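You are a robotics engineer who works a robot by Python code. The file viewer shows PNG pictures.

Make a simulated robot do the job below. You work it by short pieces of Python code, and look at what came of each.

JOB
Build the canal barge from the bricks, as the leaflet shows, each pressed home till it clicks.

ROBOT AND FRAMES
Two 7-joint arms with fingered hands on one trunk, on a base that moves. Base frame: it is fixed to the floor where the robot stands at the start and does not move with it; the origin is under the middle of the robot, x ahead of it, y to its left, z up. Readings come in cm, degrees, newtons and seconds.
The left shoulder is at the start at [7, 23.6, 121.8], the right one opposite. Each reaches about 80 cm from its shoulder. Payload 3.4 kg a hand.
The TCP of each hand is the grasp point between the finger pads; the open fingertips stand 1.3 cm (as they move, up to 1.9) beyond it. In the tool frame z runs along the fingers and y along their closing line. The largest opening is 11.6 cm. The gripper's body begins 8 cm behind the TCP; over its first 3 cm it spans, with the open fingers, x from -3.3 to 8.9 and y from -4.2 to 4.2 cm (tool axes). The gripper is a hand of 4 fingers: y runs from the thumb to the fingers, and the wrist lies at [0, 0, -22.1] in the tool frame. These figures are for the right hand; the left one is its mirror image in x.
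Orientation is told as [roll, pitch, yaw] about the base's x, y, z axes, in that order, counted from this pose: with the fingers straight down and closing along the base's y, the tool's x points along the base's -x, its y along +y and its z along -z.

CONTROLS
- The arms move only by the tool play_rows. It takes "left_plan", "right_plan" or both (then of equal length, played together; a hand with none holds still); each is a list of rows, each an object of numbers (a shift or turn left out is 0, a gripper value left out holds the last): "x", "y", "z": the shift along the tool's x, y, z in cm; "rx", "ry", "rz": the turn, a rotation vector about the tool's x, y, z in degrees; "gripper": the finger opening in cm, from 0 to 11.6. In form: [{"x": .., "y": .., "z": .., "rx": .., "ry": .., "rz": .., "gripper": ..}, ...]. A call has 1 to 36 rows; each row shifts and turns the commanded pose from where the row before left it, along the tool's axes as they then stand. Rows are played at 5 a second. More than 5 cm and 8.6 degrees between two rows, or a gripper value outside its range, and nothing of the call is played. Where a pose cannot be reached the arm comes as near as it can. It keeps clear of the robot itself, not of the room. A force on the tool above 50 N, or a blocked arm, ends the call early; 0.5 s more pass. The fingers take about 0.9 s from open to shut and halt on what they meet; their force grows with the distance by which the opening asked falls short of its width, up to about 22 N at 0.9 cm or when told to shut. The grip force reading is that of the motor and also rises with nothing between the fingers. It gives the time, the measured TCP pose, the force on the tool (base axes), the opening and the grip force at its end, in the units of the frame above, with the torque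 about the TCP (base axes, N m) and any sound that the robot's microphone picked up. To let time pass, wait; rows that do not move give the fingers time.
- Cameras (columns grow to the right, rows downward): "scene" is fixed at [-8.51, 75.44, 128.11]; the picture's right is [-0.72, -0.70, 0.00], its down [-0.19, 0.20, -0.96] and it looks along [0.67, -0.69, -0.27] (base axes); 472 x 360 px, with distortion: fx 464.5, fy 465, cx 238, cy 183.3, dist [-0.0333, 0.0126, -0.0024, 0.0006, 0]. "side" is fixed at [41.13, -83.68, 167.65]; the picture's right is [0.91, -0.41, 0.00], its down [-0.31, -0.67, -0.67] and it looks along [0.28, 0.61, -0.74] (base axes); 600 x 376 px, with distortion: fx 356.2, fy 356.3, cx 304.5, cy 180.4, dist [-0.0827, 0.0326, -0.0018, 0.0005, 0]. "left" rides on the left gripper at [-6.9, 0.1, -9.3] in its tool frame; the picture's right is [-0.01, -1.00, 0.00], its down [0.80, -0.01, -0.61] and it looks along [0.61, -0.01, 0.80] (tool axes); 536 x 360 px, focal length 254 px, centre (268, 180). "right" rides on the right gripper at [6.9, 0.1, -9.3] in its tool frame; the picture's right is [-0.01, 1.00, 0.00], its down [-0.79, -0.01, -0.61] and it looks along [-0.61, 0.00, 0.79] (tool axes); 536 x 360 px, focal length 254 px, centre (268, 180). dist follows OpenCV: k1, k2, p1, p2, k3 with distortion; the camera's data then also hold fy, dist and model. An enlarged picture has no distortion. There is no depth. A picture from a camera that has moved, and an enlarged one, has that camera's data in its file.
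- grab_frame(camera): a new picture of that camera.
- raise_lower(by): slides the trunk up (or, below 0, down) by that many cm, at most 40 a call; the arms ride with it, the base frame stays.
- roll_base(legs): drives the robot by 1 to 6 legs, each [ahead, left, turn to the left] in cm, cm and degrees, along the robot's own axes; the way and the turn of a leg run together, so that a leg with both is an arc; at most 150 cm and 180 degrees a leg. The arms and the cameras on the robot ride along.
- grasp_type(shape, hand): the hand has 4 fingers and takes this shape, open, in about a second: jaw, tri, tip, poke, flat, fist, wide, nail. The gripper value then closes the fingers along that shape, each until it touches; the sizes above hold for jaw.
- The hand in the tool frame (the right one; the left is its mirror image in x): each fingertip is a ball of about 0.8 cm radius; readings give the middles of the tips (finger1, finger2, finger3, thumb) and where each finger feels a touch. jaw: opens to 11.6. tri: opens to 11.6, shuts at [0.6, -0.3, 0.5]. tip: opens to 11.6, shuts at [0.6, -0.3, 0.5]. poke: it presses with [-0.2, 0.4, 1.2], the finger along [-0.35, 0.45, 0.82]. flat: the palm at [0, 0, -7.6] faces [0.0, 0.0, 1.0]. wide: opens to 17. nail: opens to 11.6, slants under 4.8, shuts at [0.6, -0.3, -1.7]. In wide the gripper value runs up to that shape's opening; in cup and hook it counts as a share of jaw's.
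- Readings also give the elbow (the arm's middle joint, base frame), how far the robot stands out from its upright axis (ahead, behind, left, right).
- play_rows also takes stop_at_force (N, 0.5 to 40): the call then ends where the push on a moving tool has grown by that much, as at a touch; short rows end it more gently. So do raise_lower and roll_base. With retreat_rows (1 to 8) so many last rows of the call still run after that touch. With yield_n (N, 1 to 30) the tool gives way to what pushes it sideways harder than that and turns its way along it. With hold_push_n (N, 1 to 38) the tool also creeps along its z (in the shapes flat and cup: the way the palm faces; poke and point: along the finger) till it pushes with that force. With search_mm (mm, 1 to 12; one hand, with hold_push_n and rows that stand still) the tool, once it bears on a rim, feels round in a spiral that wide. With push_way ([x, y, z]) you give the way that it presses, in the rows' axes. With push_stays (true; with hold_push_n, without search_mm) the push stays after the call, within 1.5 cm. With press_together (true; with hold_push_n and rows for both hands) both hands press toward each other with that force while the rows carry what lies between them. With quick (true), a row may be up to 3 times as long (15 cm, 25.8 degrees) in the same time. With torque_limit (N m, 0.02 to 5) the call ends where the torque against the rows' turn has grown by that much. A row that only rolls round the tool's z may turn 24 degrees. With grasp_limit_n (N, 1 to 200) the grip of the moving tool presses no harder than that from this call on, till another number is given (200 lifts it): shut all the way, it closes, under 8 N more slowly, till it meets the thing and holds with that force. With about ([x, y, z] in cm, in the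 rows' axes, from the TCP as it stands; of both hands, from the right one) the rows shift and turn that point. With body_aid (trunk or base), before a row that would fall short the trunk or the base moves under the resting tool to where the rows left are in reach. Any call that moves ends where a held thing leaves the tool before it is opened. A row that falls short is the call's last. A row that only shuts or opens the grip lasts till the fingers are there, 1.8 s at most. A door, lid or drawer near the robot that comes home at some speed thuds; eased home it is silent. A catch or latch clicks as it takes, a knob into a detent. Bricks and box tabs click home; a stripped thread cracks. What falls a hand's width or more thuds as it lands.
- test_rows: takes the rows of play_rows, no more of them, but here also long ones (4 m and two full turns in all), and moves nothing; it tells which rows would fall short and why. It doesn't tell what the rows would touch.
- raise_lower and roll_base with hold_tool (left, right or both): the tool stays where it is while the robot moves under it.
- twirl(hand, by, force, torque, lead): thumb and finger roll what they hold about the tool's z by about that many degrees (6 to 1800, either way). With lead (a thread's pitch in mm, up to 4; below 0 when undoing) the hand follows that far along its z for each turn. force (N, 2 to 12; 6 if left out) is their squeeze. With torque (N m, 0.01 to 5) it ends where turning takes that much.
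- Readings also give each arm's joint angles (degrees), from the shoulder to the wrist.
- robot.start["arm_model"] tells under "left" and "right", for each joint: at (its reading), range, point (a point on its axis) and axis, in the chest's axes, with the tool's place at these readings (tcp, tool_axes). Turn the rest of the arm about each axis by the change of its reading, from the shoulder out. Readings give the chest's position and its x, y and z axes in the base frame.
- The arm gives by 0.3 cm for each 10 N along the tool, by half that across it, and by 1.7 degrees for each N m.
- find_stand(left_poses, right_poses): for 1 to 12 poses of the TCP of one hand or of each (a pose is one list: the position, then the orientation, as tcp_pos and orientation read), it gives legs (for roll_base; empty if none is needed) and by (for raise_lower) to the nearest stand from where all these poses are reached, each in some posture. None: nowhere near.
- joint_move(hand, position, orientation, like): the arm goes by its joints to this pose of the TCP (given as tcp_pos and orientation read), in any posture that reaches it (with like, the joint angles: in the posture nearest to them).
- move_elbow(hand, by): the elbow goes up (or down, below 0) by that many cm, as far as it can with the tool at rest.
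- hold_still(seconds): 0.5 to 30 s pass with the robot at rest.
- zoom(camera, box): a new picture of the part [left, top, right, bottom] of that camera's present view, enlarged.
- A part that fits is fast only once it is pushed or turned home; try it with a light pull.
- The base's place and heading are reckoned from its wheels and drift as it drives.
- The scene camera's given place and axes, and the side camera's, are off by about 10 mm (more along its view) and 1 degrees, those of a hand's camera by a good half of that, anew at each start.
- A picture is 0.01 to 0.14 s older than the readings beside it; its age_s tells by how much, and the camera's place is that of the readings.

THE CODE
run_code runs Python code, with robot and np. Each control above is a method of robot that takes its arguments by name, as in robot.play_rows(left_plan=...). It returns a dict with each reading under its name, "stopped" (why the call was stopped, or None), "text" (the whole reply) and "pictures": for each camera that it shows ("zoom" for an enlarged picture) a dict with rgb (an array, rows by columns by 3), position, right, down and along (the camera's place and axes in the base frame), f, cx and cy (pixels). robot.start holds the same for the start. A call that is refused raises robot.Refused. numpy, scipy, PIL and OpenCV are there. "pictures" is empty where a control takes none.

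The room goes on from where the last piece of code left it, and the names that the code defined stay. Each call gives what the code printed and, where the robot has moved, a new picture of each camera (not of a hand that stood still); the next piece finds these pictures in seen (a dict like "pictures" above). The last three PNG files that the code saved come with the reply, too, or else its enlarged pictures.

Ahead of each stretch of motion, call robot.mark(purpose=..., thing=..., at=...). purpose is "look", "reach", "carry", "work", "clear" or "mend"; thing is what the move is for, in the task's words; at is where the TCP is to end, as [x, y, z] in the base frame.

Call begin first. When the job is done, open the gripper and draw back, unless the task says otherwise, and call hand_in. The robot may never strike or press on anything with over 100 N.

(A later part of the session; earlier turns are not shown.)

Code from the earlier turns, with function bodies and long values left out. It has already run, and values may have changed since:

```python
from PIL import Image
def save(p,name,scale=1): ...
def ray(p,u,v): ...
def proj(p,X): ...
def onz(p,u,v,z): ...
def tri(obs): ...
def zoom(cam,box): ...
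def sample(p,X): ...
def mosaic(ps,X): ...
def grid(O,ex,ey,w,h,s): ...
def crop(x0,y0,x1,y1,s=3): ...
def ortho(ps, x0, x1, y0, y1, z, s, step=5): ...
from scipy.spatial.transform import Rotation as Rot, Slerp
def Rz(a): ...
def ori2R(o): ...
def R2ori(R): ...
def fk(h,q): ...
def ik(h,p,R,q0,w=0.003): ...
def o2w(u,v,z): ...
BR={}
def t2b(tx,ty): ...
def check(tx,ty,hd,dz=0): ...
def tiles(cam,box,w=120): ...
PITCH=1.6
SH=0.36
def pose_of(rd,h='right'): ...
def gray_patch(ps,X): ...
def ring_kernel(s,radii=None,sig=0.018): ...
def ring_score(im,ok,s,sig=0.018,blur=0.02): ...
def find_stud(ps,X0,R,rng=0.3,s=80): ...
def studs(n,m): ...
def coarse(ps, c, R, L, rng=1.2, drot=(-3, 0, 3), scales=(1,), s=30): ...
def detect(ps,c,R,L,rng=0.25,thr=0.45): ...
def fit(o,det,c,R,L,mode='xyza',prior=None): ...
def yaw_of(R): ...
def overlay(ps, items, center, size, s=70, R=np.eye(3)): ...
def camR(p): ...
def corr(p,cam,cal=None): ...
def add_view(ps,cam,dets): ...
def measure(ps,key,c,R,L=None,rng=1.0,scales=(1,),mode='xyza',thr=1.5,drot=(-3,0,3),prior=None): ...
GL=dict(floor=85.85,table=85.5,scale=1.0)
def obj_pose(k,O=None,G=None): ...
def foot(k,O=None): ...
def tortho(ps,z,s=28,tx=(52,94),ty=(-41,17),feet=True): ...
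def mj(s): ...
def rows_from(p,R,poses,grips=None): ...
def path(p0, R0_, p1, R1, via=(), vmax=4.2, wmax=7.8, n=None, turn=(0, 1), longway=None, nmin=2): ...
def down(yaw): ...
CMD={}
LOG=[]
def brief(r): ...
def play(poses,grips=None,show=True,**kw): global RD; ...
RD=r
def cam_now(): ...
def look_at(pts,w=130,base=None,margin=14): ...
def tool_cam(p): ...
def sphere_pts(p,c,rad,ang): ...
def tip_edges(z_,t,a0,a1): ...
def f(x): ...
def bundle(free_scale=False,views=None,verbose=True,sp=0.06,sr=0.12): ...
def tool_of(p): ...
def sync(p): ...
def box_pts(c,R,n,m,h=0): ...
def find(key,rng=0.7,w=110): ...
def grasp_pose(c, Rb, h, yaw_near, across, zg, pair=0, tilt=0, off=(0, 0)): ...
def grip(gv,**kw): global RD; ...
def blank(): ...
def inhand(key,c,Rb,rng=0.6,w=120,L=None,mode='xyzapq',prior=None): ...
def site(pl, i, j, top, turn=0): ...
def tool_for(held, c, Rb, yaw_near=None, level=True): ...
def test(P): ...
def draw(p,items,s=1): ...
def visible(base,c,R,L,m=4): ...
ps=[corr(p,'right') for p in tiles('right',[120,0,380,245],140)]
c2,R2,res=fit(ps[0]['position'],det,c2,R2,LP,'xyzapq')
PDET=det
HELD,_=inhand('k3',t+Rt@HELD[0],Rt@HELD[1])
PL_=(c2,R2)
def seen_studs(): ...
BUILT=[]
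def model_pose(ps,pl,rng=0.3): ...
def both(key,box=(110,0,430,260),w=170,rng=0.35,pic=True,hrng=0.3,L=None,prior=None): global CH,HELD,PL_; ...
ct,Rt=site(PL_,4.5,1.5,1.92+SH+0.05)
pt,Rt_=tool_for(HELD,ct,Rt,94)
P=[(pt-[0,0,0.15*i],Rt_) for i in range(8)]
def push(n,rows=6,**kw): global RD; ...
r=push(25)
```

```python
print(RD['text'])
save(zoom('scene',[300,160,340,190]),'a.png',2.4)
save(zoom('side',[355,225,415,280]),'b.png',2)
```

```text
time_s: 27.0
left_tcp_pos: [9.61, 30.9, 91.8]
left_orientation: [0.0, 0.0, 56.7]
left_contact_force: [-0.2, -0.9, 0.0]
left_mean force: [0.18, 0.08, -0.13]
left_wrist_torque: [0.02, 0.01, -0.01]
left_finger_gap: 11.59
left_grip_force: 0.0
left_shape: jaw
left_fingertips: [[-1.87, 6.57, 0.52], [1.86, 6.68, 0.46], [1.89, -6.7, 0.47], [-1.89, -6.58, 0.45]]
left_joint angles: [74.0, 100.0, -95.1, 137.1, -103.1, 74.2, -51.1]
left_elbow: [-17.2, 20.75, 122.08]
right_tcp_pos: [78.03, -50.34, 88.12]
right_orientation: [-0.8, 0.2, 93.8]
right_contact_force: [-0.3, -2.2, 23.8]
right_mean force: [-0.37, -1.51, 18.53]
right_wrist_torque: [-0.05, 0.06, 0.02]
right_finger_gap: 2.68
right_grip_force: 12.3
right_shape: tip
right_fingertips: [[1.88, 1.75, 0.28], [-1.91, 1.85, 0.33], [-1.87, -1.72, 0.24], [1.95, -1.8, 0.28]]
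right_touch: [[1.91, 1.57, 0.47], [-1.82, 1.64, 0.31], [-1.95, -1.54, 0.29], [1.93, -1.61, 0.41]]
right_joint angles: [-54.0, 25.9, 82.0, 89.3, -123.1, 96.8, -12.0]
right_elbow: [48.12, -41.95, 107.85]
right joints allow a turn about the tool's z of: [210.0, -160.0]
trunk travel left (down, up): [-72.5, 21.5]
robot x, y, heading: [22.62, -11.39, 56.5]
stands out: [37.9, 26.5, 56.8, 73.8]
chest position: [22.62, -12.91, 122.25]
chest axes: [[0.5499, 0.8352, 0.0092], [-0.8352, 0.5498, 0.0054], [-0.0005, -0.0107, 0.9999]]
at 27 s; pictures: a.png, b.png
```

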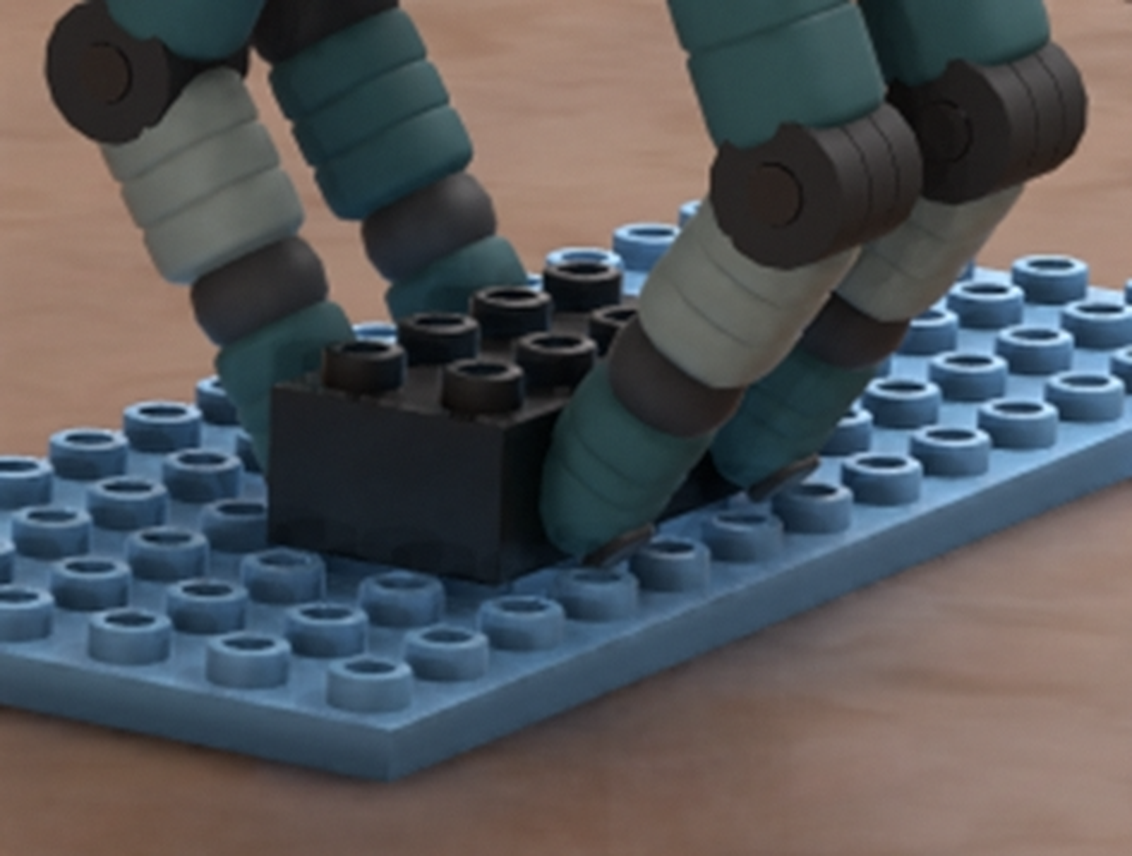

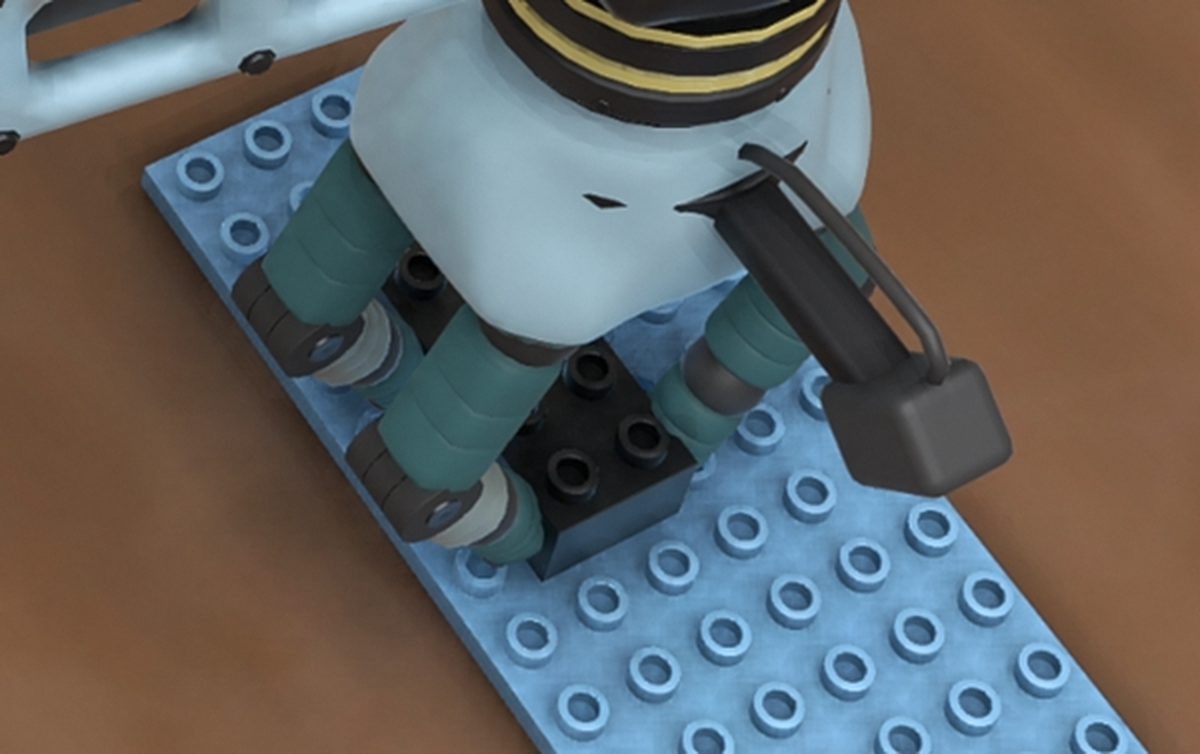

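```python
r=push(35)
both('k3',hrng=0.6); save(zoom('scene',[300,160,340,190]),'b.png',2)
```

```text
time_s: 28.4 | right_tcp_pos: [78.03, -50.33, 88.07] | right_orientation: [-0.8, 0.5, 93.8] | right_contact_force: [-1.7, -2.5, 33.8] | right_mean force: [-0.63, -2.29, 31.68] | right_wrist_torque: [-0.15, 0.04, 0.02] | right_finger_gap: 2.71 | right_grip_force: 12.3 | right_fingertips: [[1.81, 1.69, 0.38], [-1.89, 1.72, 0.27], [-1.87, -1.72, 0.24], [1.95, -1.8, 0.28]] | right_touch: [[1.88, 1.63, 0.51], [-1.79, 1.61, 0.43], [-1.84, -1.72, 0.45], [1.8, -1.73, 0.47]] | right_joint angles: [-53.9, 26.1, 81.7, 88.8, -123.3, 96.4, -12.1] | right joints allow a turn about the tool's z of: [210.0, -160.0]
model: studs 26 res 0.0033 moved [-0.11  0.09  0.09] lean [ -0.02   0.1  -86.27]
held: studs 8 res 0.0019 in tool [-0.21 -0.07 -0.81] lean [ 0.33 -0.41 93.74] world [ 77.9  -50.07  89.06]
brick at i,j,top 4.511892734483589 1.5072089021610378 2.192 turn [-179.99   -0.31    0.32]
at 28 s; pictures: scene, side, a.png, b.png
```

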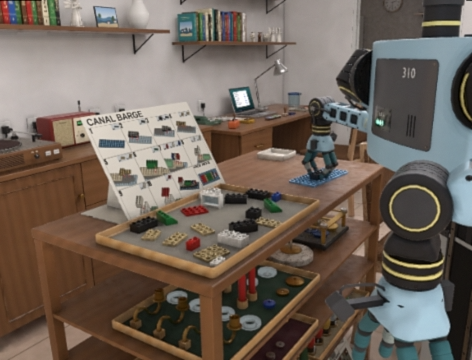

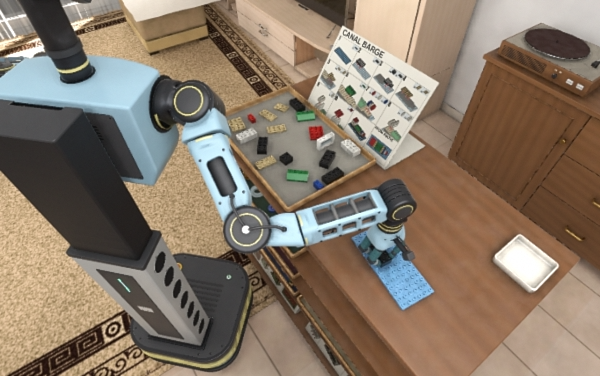

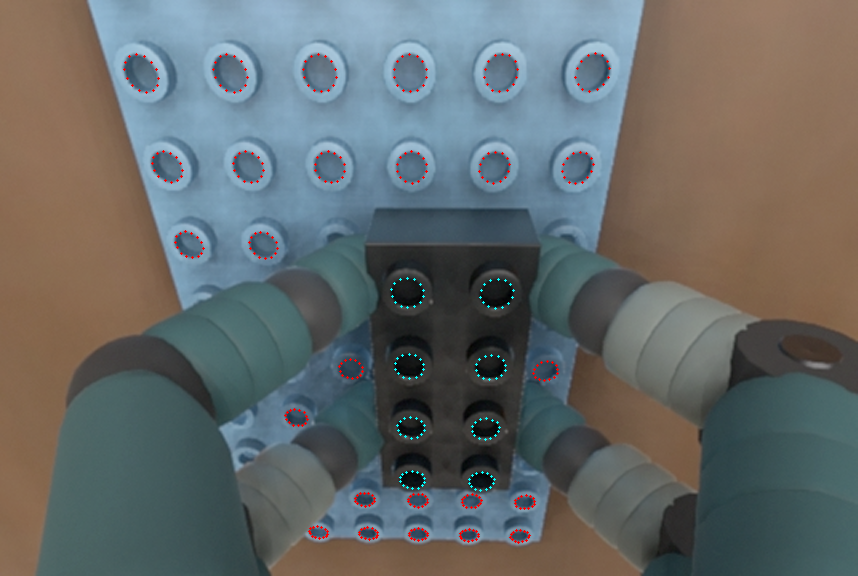

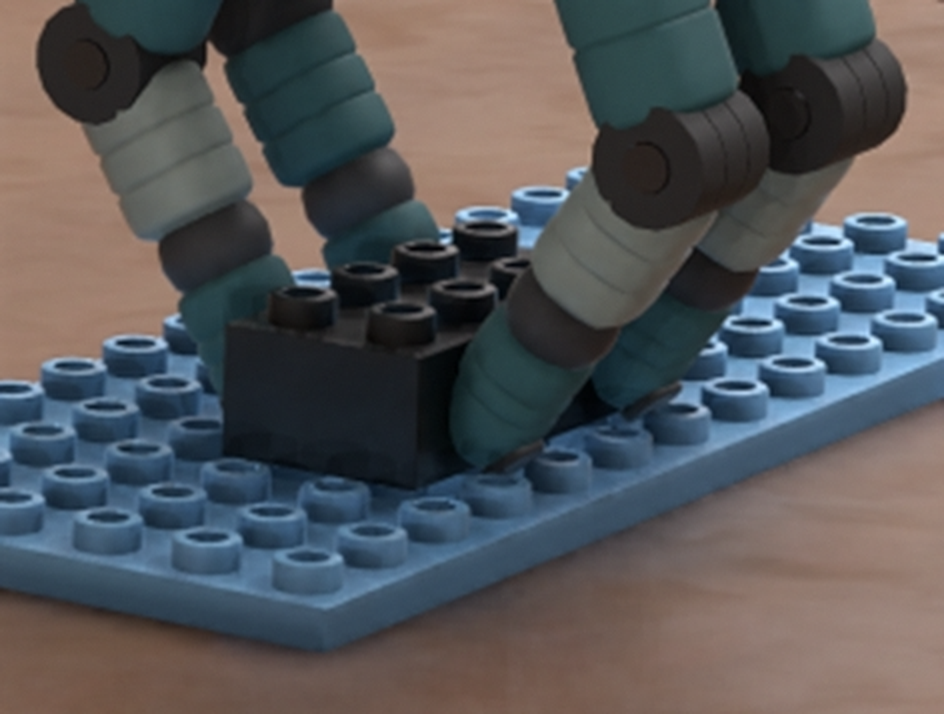

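```python
g=robot.grab_frame(camera='right'); print(g['text'][:300], list(g.keys()))
r=robot.play_rows(right_plan=[dict(z=0.0) for _ in range(3)],hold_push_n=2); RD=r; brief(r)
both('k3',hrng=0.6); save(zoom('scene',[300,160,340,190]),'b.png',2)
```

```text
taken ['stopped', 'text', 'taken', 'pictures']
time_s: 29.3 | right_tcp_pos: [78.05, -50.35, 88.17] | right_orientation: [-0.6, 0.2, 93.9] | right_contact_force: [-1.2, 1.0, 7.4] | right_mean force: [-1.97, -0.6, 18.52] | right_wrist_torque: [-0.1, 0.02, -0.03] | right_finger_gap: 2.65 | right_grip_force: 11.4 | right_fingertips: [[1.87, 1.78, 0.29], [-1.96, 1.79, 0.29], [-1.87, -1.72, 0.24], [1.95, -1.8, 0.28]] | right_touch: [[1.92, 1.61, 0.38], [-1.89, 1.62, 0.31], [-1.91, -1.58, 0.25], [1.86, -1.61, 0.52]] | right_joint angles: [-54.4, 25.7, 82.2, 89.8, -122.7, 97.1, -11.7] | right joints allow a turn about the tool's z of: [210.0, -160.0]
model: studs 26 res 0.0034 moved [ 0.09  0.02 -0.08] lean [ -0.05   0.12 -86.36]
held: studs 8 res 0.0021 in tool [-0.23 -0.03 -0.73] lean [ 0.3  -0.37 93.67] world [ 77.99 -50.05  88.99]
brick at i,j,top 4.5157516418762516 1.5063430653505843 2.2 turn [-179.97   -0.25    0.25]
at 29 s; pictures: scene, side, a.png, b.png
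```

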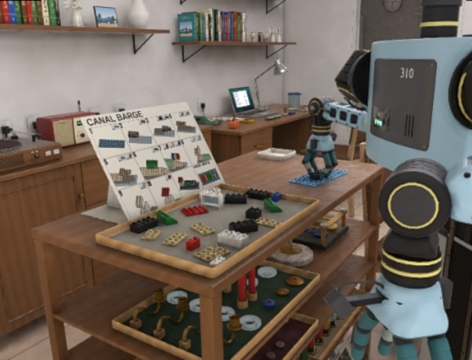

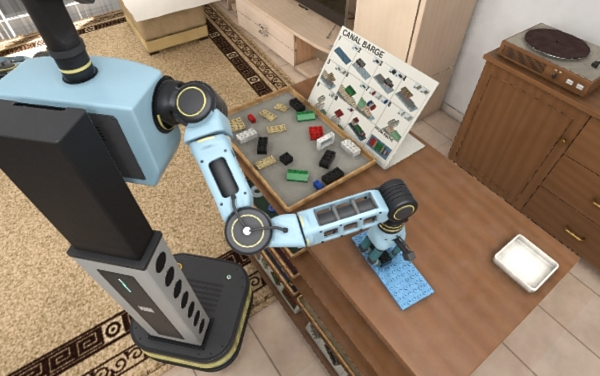

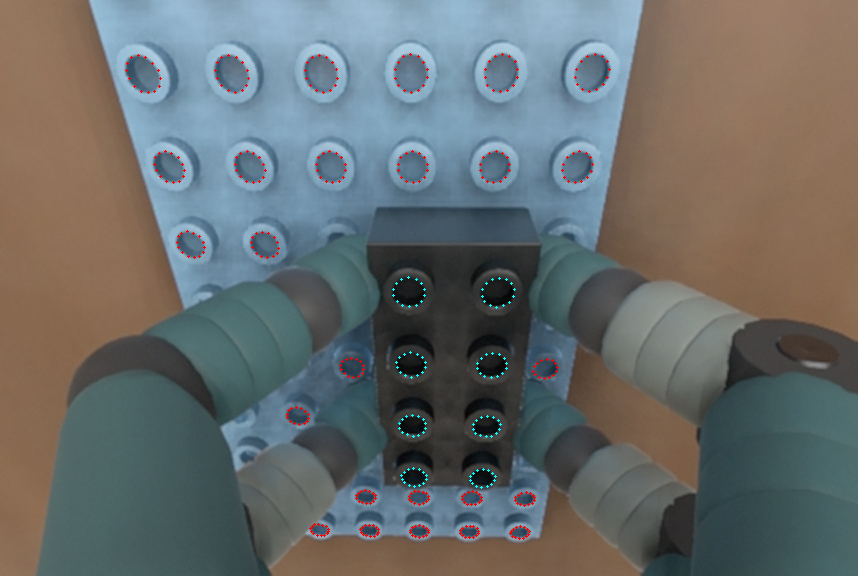

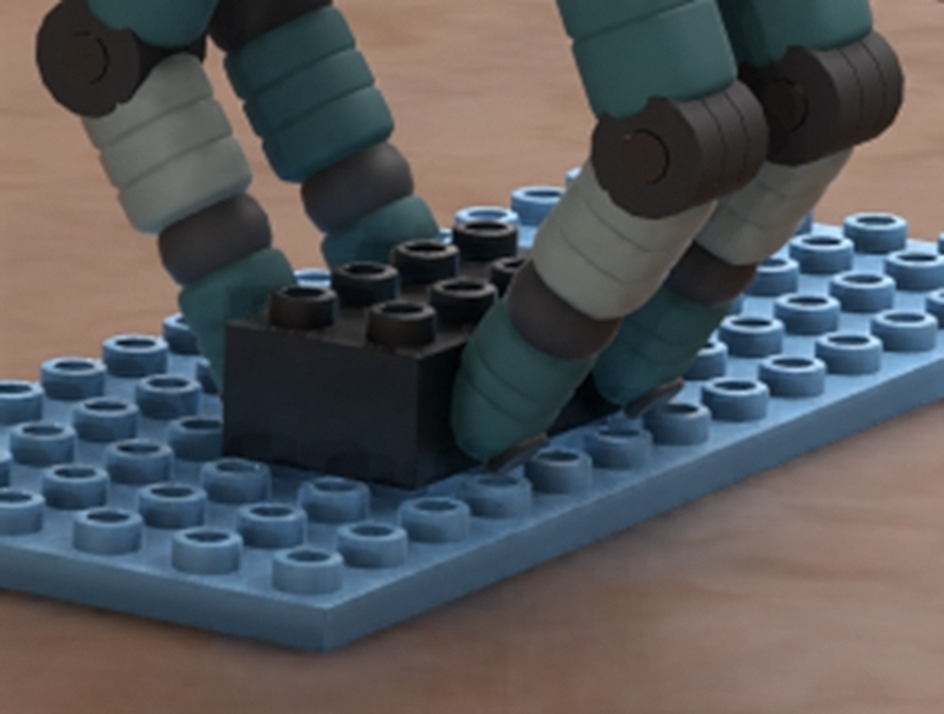

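```python
p,R=CMD['right']; c_b=CH[0].copy(); R_b=CH[1].copy()
robot.mark(purpose='work',thing='black 2x4 brick',at=np.round(c_b+[0,0,1.1],2).tolist())
tgt=c_b+[0,0,2.0]
rows=[dict(gripper=4.4)]+rows_from(p,R,[(p+[0,0,1.0],R),(p+[0,0,2.1],R),(tgt,R)])+[dict(gripper=0.0)]
r=robot.play_rows(right_plan=rows); RD=r; brief(r); CMD['right']=(tgt,R)
t,Rt=tool_of(cam_now()); HELD=(Rt.T@(c_b-t),Rt.T@R_b)
both('k3',hrng=0.6); save(zoom('scene',[295,150,345,188]),'b.png',2)
```

```text
time_s: 33.8 | right_tcp_pos: [77.78, -50.12, 90.71] | right_orientation: [-0.6, 0.0, 93.7] | right_contact_force: [-0.8, -0.2, 0.7] | right_wrist_torque: [-0.01, -0.04, -0.03] | right_finger_gap: 0.0 | right_grip_force: 0.0 | right_fingertips: [[1.88, 1.12, 0.52], [-1.86, 1.14, 0.53], [-1.92, -0.32, 0.43], [1.87, -0.35, 0.52]] | right_joint angles: [-56.2, 26.0, 85.1, 92.5, -120.7, 100.3, -10.4] | right joints allow a turn about the tool's z of: [200.0, -160.0]
model: studs 24 res 0.0028 moved [-0.1   0.02 -0.03] lean [ -0.21   0.08 -86.4 ]
held: studs 3 res 0.0 in tool [-0.07 -0.12  1.78] lean [ 0.9  -1.34 93.8 ] world [ 77.9  -50.03  88.94]
brick at i,j,top 4.514158077167421 1.5087957242521766 2.179 turn [-179.8    -1.26    0.69]
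at 34 s; pictures: scene, right, side, a.png, b.png
```

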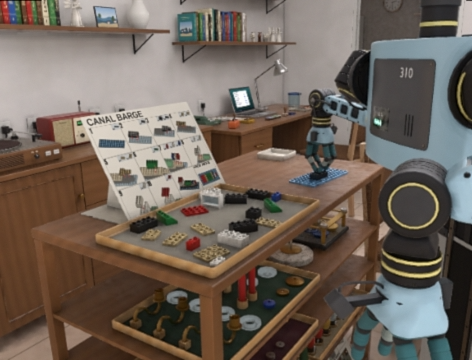

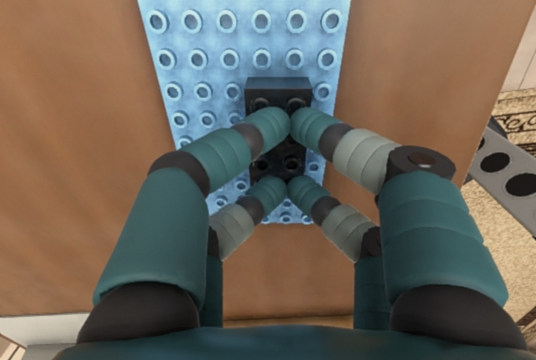

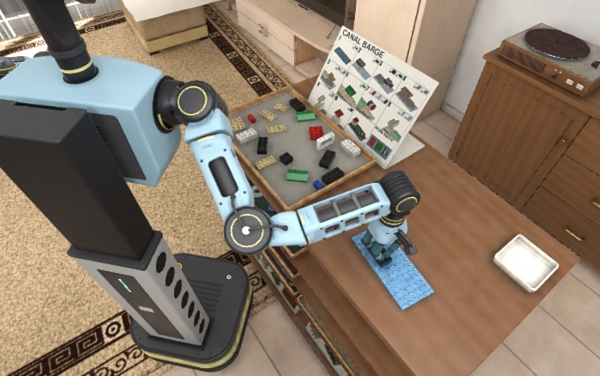

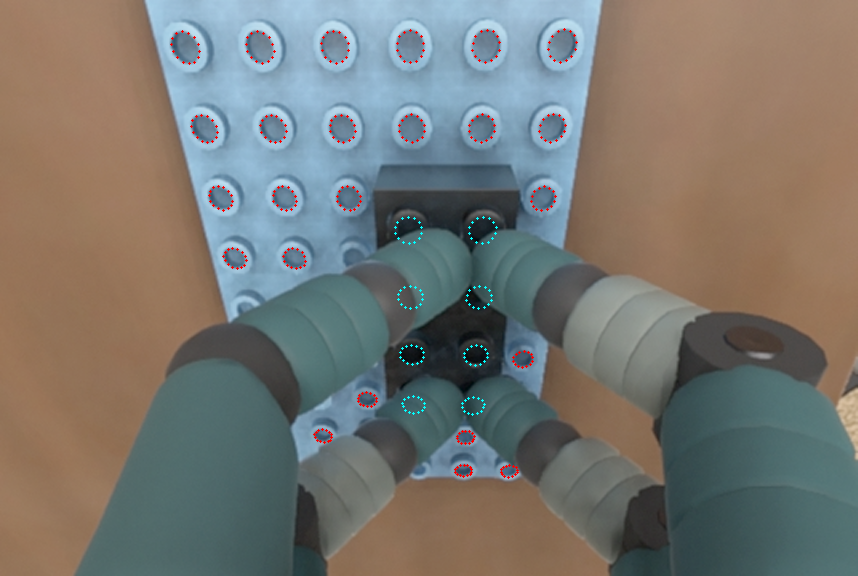

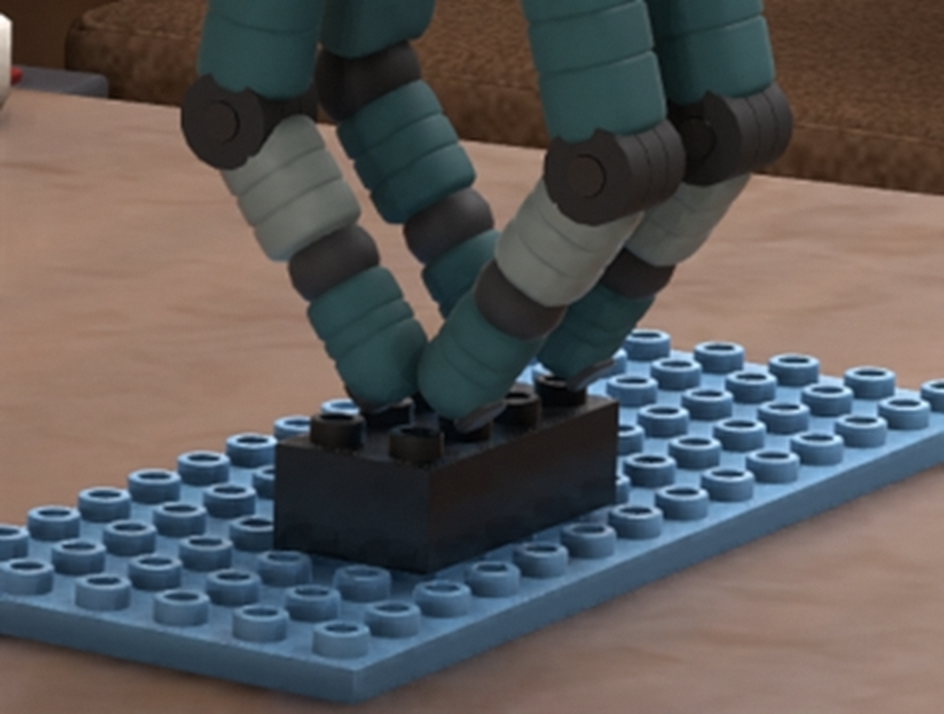

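```python
rows=[dict(x=-0.07,y=-0.5,z=0.1)]+[dict(z=0.0) for _ in range(7)]
r=robot.play_rows(right_plan=rows,hold_push_n=35); RD=r; brief(r)
t,Rt=tool_of(cam_now()); HELD=(Rt.T@(c_b-t),Rt.T@R_b)
try: both('k3',hrng=0.6)
except Exception as e: print(e)
save(zoom('scene',[295,150,345,188]),'b.png',2)
```

```text
time_s: 35.6 | right_tcp_pos: [78.08, -49.89, 90.25] | right_orientation: [-0.5, 0.2, 93.6] | right_contact_force: [-6.7, -4.5, 35.8] | right_mean force: [-5.01, -3.3, 25.84] | right_wrist_torque: [0.01, 0.26, -0.03] | right_finger_gap: 0.0 | right_grip_force: 21.4 | right_fingertips: [[1.92, 0.58, 0.39], [-1.94, 0.71, 0.38], [-1.92, -0.26, 0.46], [1.9, -0.29, 0.4]] | right_joint angles: [-55.7, 27.6, 83.6, 89.9, -121.2, 99.1, -10.6] | right joints allow a turn about the tool's z of: [210.0, -160.0] | heard: click
model: studs 22 res 0.0025 moved [ 0.12 -0.07  0.03] lean [ -0.02  -0.   -86.37]
held: studs 4 res 0.0011 in tool [0.07 0.13 1.52] lean [ 0.12  0.51 93.68] world [ 78.01 -50.12  88.79]
brick at i,j,top 4.531382039469332 1.5079352916195208 2.005 turn [-179.95    0.51    0.1 ]
at 36 s; pictures: scene, right, side, a.png, b.png
```

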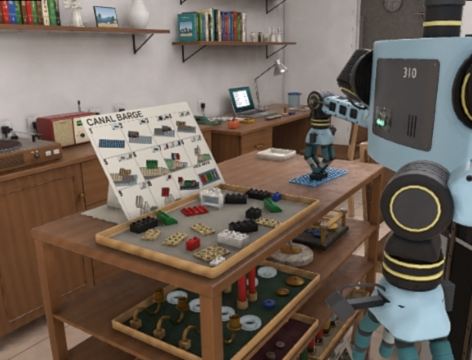

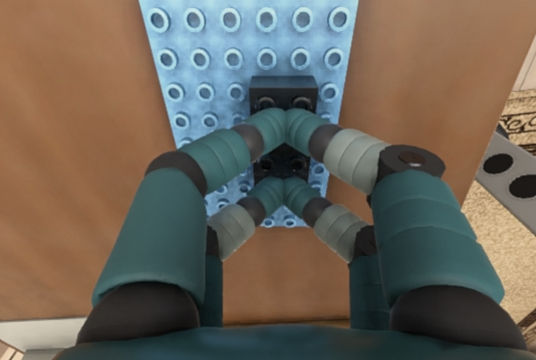

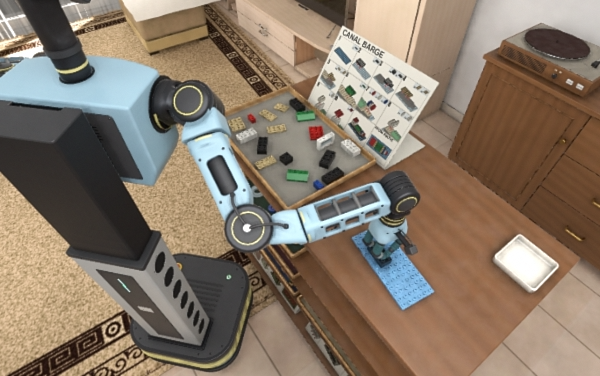

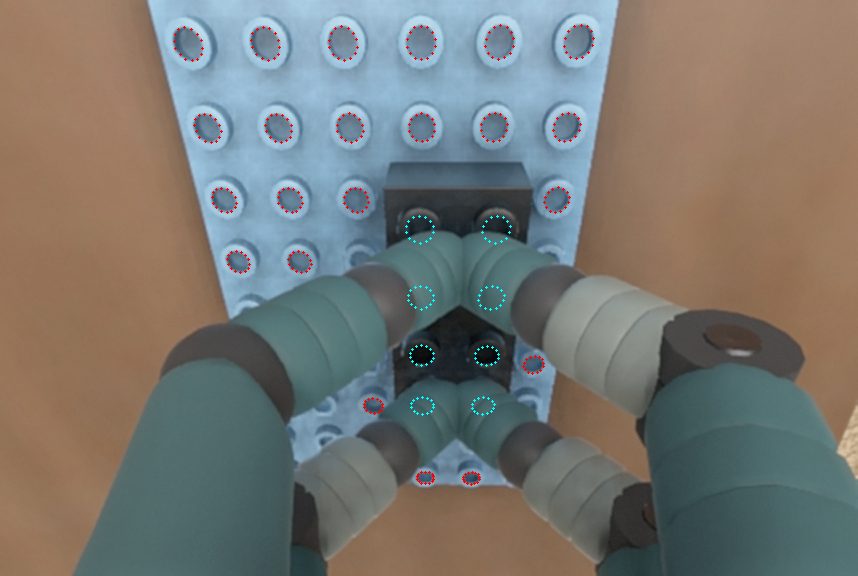

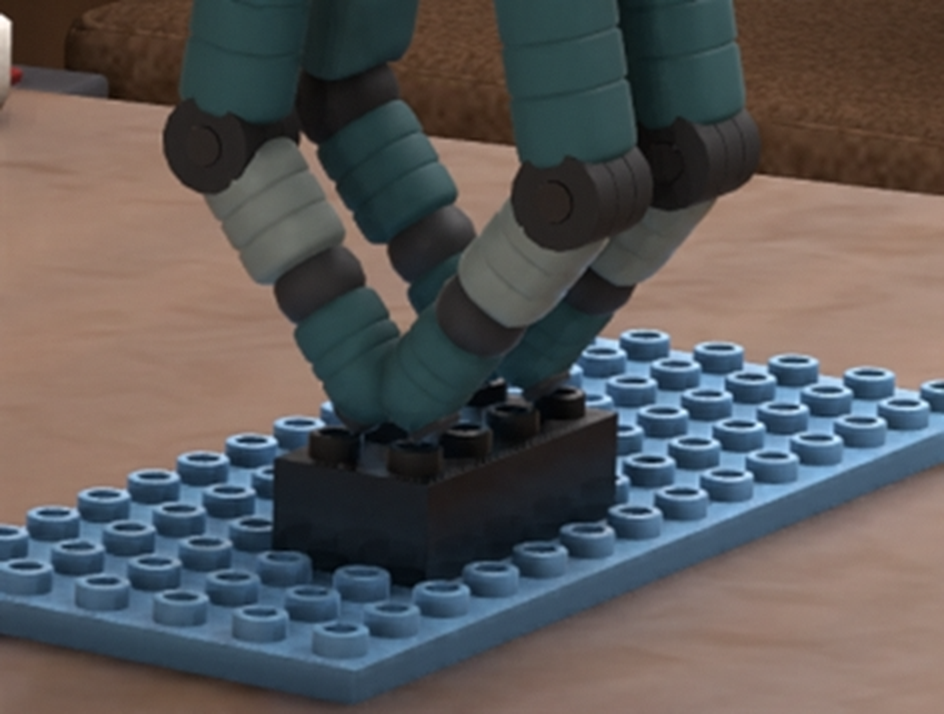

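```python
BUILT.append(dict(key='k3',i=(3,6),j=(1,2),top=1.92))
def unload():
    # the commanded pose lies deeper than the tool by what the arm gives under the present force
    p,R=CMD['right']; F=np.array(RD['right_contact_force']); f=R.T@F
    CMD['right']=(p-R@(f*np.array([.015,.015,.03])),R)
def ramp(g0,g1,n,a=0.2,b=0.7):
    return [float(g0+(g1-g0)*np.clip(((i+1)/n-a)/(b-a),0,1)) for i in range(n)]
def to_hover(key,yaw,across,open_,pair=0,zg=1.28,up=4.5,off=(0,0),tilt=0,g0=0.0,lift=7,shift=(0,0,0)):
    c,Rb=obj_pose(key); pg,Rg=grasp_pose(c,Rb,BR[key]['h'],yaw,across,zg,pair,tilt,off); ph=pg+[0,0,up]+np.array(shift)
    p,R=CMD['right']; zt=max(p[2],ph[2])+lift
    P=path(p,R,ph,Rg,via=[np.r_[p[:2],zt],np.r_[p[:2],zt],np.r_[ph[:2],zt]],turn=(0.08,0.97))
    tr=robot.test_rows(right_plan=rows_from(p,R,P))['text']
    if not tr.startswith('every row'): print(tr); return
    robot.mark(purpose='reach',thing=NAME[key],at=pg.round(1).tolist())
    return play(P,ramp(g0,open_,len(P)))
NAME={**{k:'black 2x4 brick' for k in('k1','k2','k3','k4','k5')},'k22':'black 2x2 brick','t34':'tan 3x4 plate','t1':'tan 2x4 plate','t2':'tan 2x4 plate','t3':'tan 2x4 plate','t23':'tan 2x3 plate','g1':'green slope brick','g2':'green slope brick','b12':'blue 1x2 brick','w12':'white 1x2 brick','r12':'red 1x2 brick','w1':'white 2x4 brick','w2':'white 2x4 brick','win':'white window brick','r34':'red 3x4 plate'}
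unload()
to_hover('k5',105,'l',7.2,pair=1)
c,Rb,ps=find('k5')
save(zoom('scene',[225,160,305,220]),'b.png',2)
V=[corr(p,'right') for p in tiles('right',[60,0,476,200],180)]
Image.fromarray(tortho(V,GL['floor']+1.7,s=50,tx=(63,83),ty=(-40,-24))).save('a.png')
```

```text
time_s: 39.6 | right_tcp_pos: [78.78, -19.6, 92.11] | right_orientation: [0.0, -0.3, 105.1] | right_contact_force: [0.1, -0.3, 0.1] | right_wrist_torque: [-0.03, -0.02, -0.01] | right_finger_gap: 7.37 | right_grip_force: 0.2 | right_fingertips: [[1.82, 4.46, 0.5], [-1.9, 4.44, 0.55], [-1.85, -4.37, 0.52], [1.95, -4.38, 0.56]] | right_joint angles: [-47.9, 46.7, 53.5, 121.7, -115.5, 101.9, 36.5] | right joints allow a turn about the tool's z of: [140.0, -210.0]
   reading - command [ 0.08 -0.19 -0.37] [0.29 0.08 0.29]
k5 studs 8 at [ 79.12 -21.3   88.54] yaw -165.19 vs map [-0.07 -0.06  0.05] -0.0 res 0.002
at 40 s; pictures: scene, right, side, b.png, a.png
```

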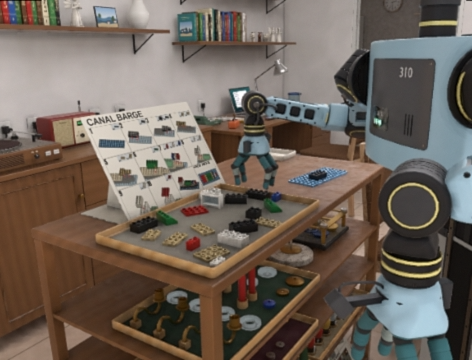

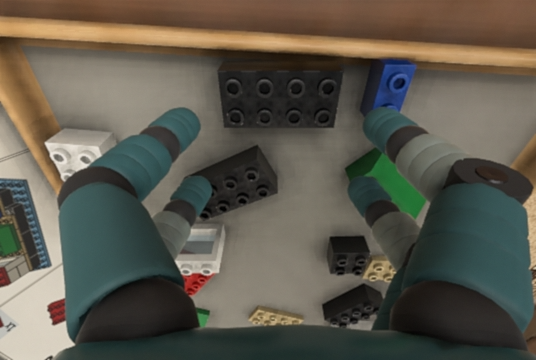

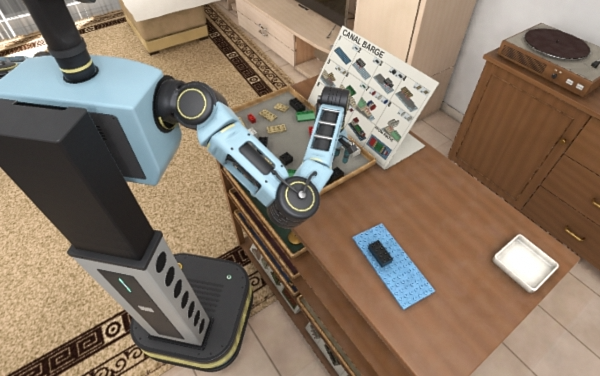

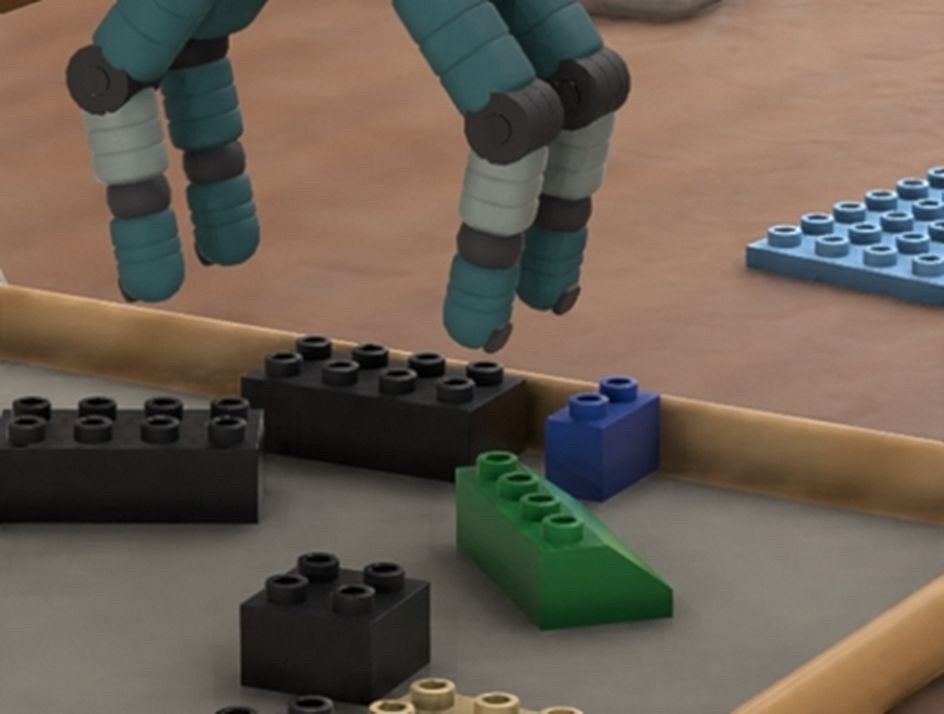

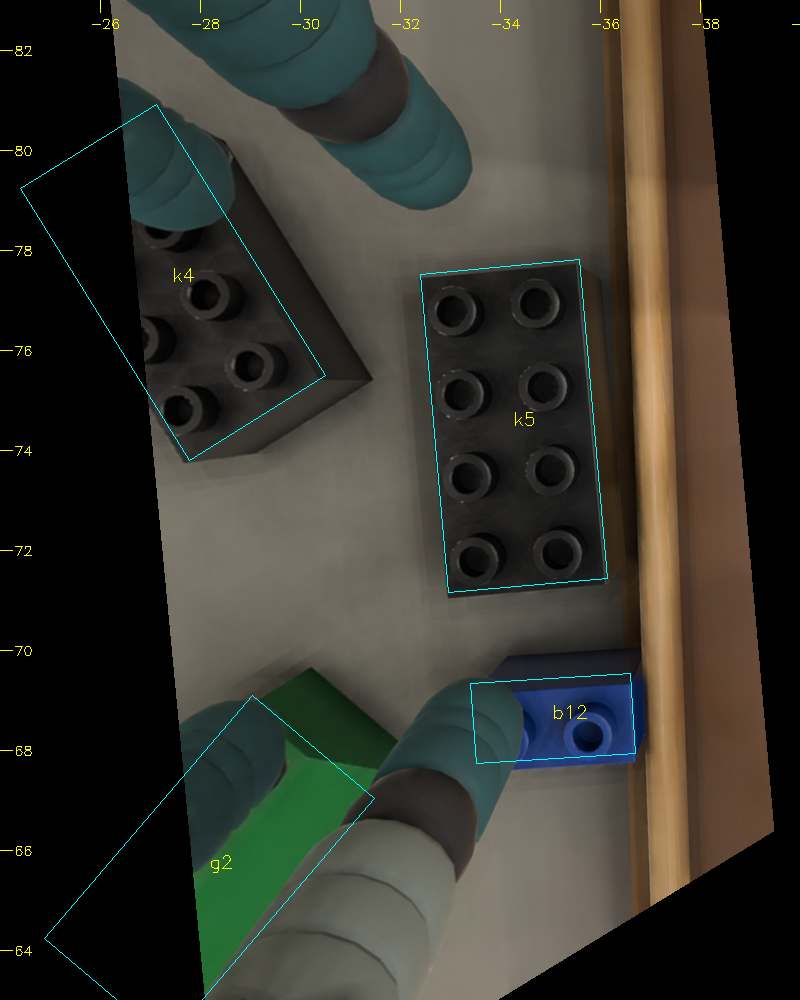

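```python
pg,Rg=grasp_pose(c,Rb,1.92,105,'l',1.35,pair=1); pg=pg-Rg[:,1]*0.30
print(Rg[:,1])
robot.mark(purpose='reach',thing=NAME['k5'],at=pg.round(2).tolist())
P=path(*CMD['right'],pg,Rg,via=[pg+[0,0,3.2],pg+[0,0,3]],vmax=1.3,turn=(0,.6))
play(P,[7.0]*len(P))
grip(5.4)
HELD,ps=inhand('k5',c,Rb); sync(ps[0])
save(zoom('scene',[235,170,295,215]),'b.png',2); blank()
```

```text
[-0.97 -0.26  0.  ]
time_s: 41.0 | right_tcp_pos: [78.82, -19.27, 88.29] | right_orientation: [0.0, 0.0, 104.5] | right_contact_force: [0.6, -0.2, 0.3] | right_wrist_torque: [0.01, -0.01, -0.01] | right_finger_gap: 7.05 | right_grip_force: 0.1 | right_fingertips: [[1.89, 4.22, 0.47], [-1.87, 4.25, 0.56], [-1.81, -4.2, 0.47], [1.87, -4.31, 0.49]] | right_joint angles: [-47.6, 46.2, 47.0, 118.7, -119.4, 95.9, 36.4] | right joints allow a turn about the tool's z of: [150.0, -210.0]
   reading - command [-0.1   0.12  0.18] [ 0.    0.   -0.31]
time_s: 42.5 | right_tcp_pos: [78.94, -19.38, 88.32] | right_orientation: [-0.1, 0.1, 104.5] | right_contact_force: [0.7, 0.4, 4.3] | right_mean force: [0.28, 0.2, 2.2] | right_wrist_torque: [-0.07, 0.0, -0.05] | right_finger_gap: 4.62 | right_grip_force: 1.7 | right_fingertips: [[1.86, 3.65, 0.38], [-1.86, 2.16, 0.33], [-1.85, -2.06, 0.36], [1.95, -3.35, 0.43]] | right_touch: [[1.9, 3.33, 0.39], -, -, [1.86, -3.07, 0.36]] | right_joint angles: [-47.6, 46.3, 47.2, 118.8, -119.5, 96.0, 36.4] | right joints allow a turn about the tool's z of: [150.0, -210.0]
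held: studs 8 res 0.0022 in tool [ 2.    0.09 -0.19] lean [  -0.24   -0.06 -165.61] world [ 79.38 -21.34  88.49]
at 42 s; pictures: scene, right, side, b.png, a.png
```

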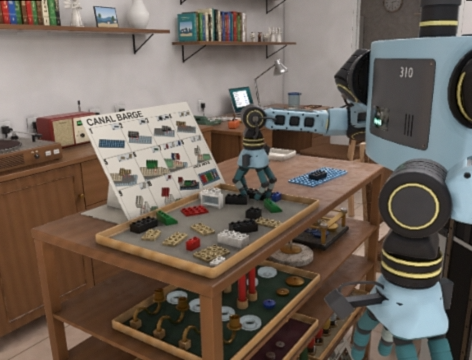

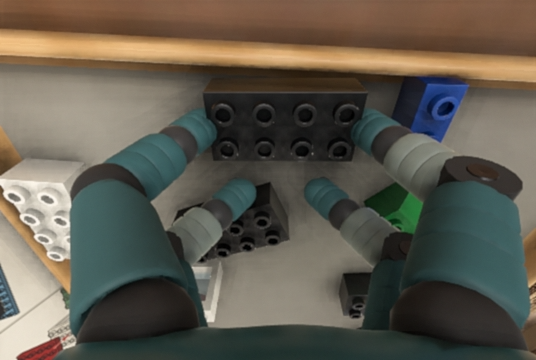

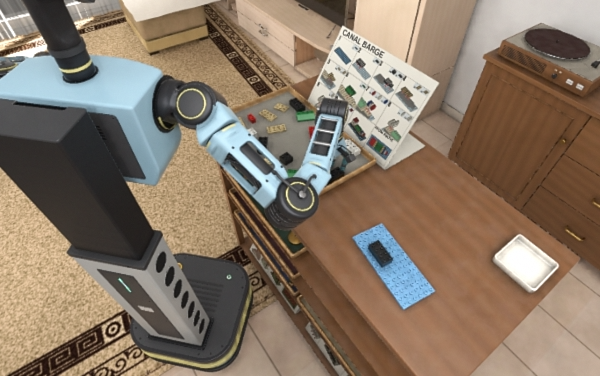

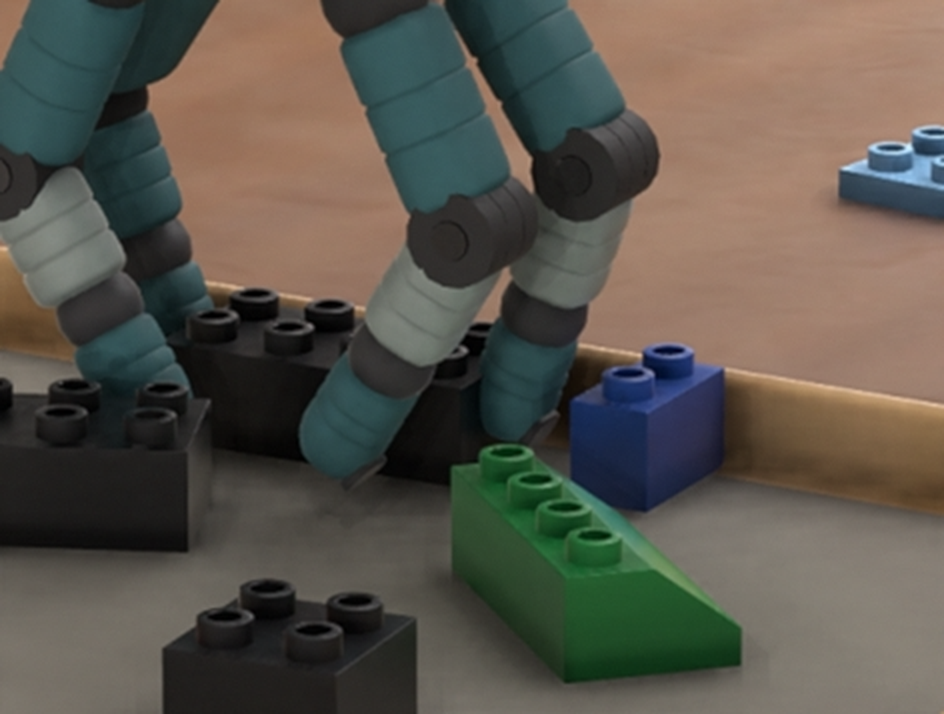

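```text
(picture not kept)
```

```python
def carry(key,i,j,top,turn,yaw,up=1.5,lift=7,level=True,via=None,vmax=4.2):
    ct,Rt=site(PL_,i,j,top,turn); pt,Rt_=tool_for(HELD,ct,Rt,yaw); ph=pt+[0,0,SH+up]
    p,R=CMD['right']; zt=max(p[2],ph[2])+lift
    P=path(p,R,ph,Rt_,via=via or [np.r_[p[:2],zt],np.r_[p[:2],zt],np.r_[ph[:2],zt],np.r_[ph[:2],zt]],turn=(0.1,0.92),vmax=vmax)
    # start gently
    P=[(p+(P[0][0]-p)*0.35,R)]+P
    tr=robot.test_rows(right_plan=rows_from(p,R,P))['text']
    if not tr.startswith('every row'): print(tr); return
    robot.mark(purpose='carry',thing=NAME[key],at=pt.round(1).tolist())
    return play(P)
carry('k5',4.5,3.5,1.92,0,4,up=2.2)
both('k5',box=(60,0,476,260),w=180,rng=0.45,hrng=0.6); save(zoom('scene',[285,140,355,193]),'b.png',2)
```

```text
time_s: 48.4 | right_tcp_pos: [83.23, -49.64, 91.07] | right_orientation: [0.0, 0.7, 4.1] | right_contact_force: [0.1, 0.1, 0.0] | right_wrist_torque: [-0.01, -0.03, -0.01] | right_finger_gap: 4.91 | right_grip_force: 0.3 | right_fingertips: [[1.89, 3.59, 0.55], [-1.91, 2.92, 0.37], [-1.93, -3.06, 0.48], [2.0, -3.4, 0.54]] | right_touch: [[1.93, 3.28, 0.54], -, -, [1.93, -3.12, 0.51]] | right_joint angles: [-49.6, 37.5, 83.7, 79.8, -125.8, 102.6, 77.6] | right joints allow a turn about the tool's z of: [110.0, -250.0]
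   reading - command [0.04 0.19 0.01] [0.16 0.27 0.25]
model: studs 34 res 0.0045 moved [ 0.32  0.11 -0.09] lean [ -0.11   0.13 -86.37]
held: studs 8 res 0.004 in tool [ 1.98  0.11 -0.08] lean [-0.24 -0.21 93.9 ] world [ 81.35 -49.72  91.13]
brick at i,j,top 4.465637838087451 3.4001242501314866 4.425 turn [-179.74   -0.09   -0.35]
at 48 s; pictures: scene, right, side, a.png, b.png
```

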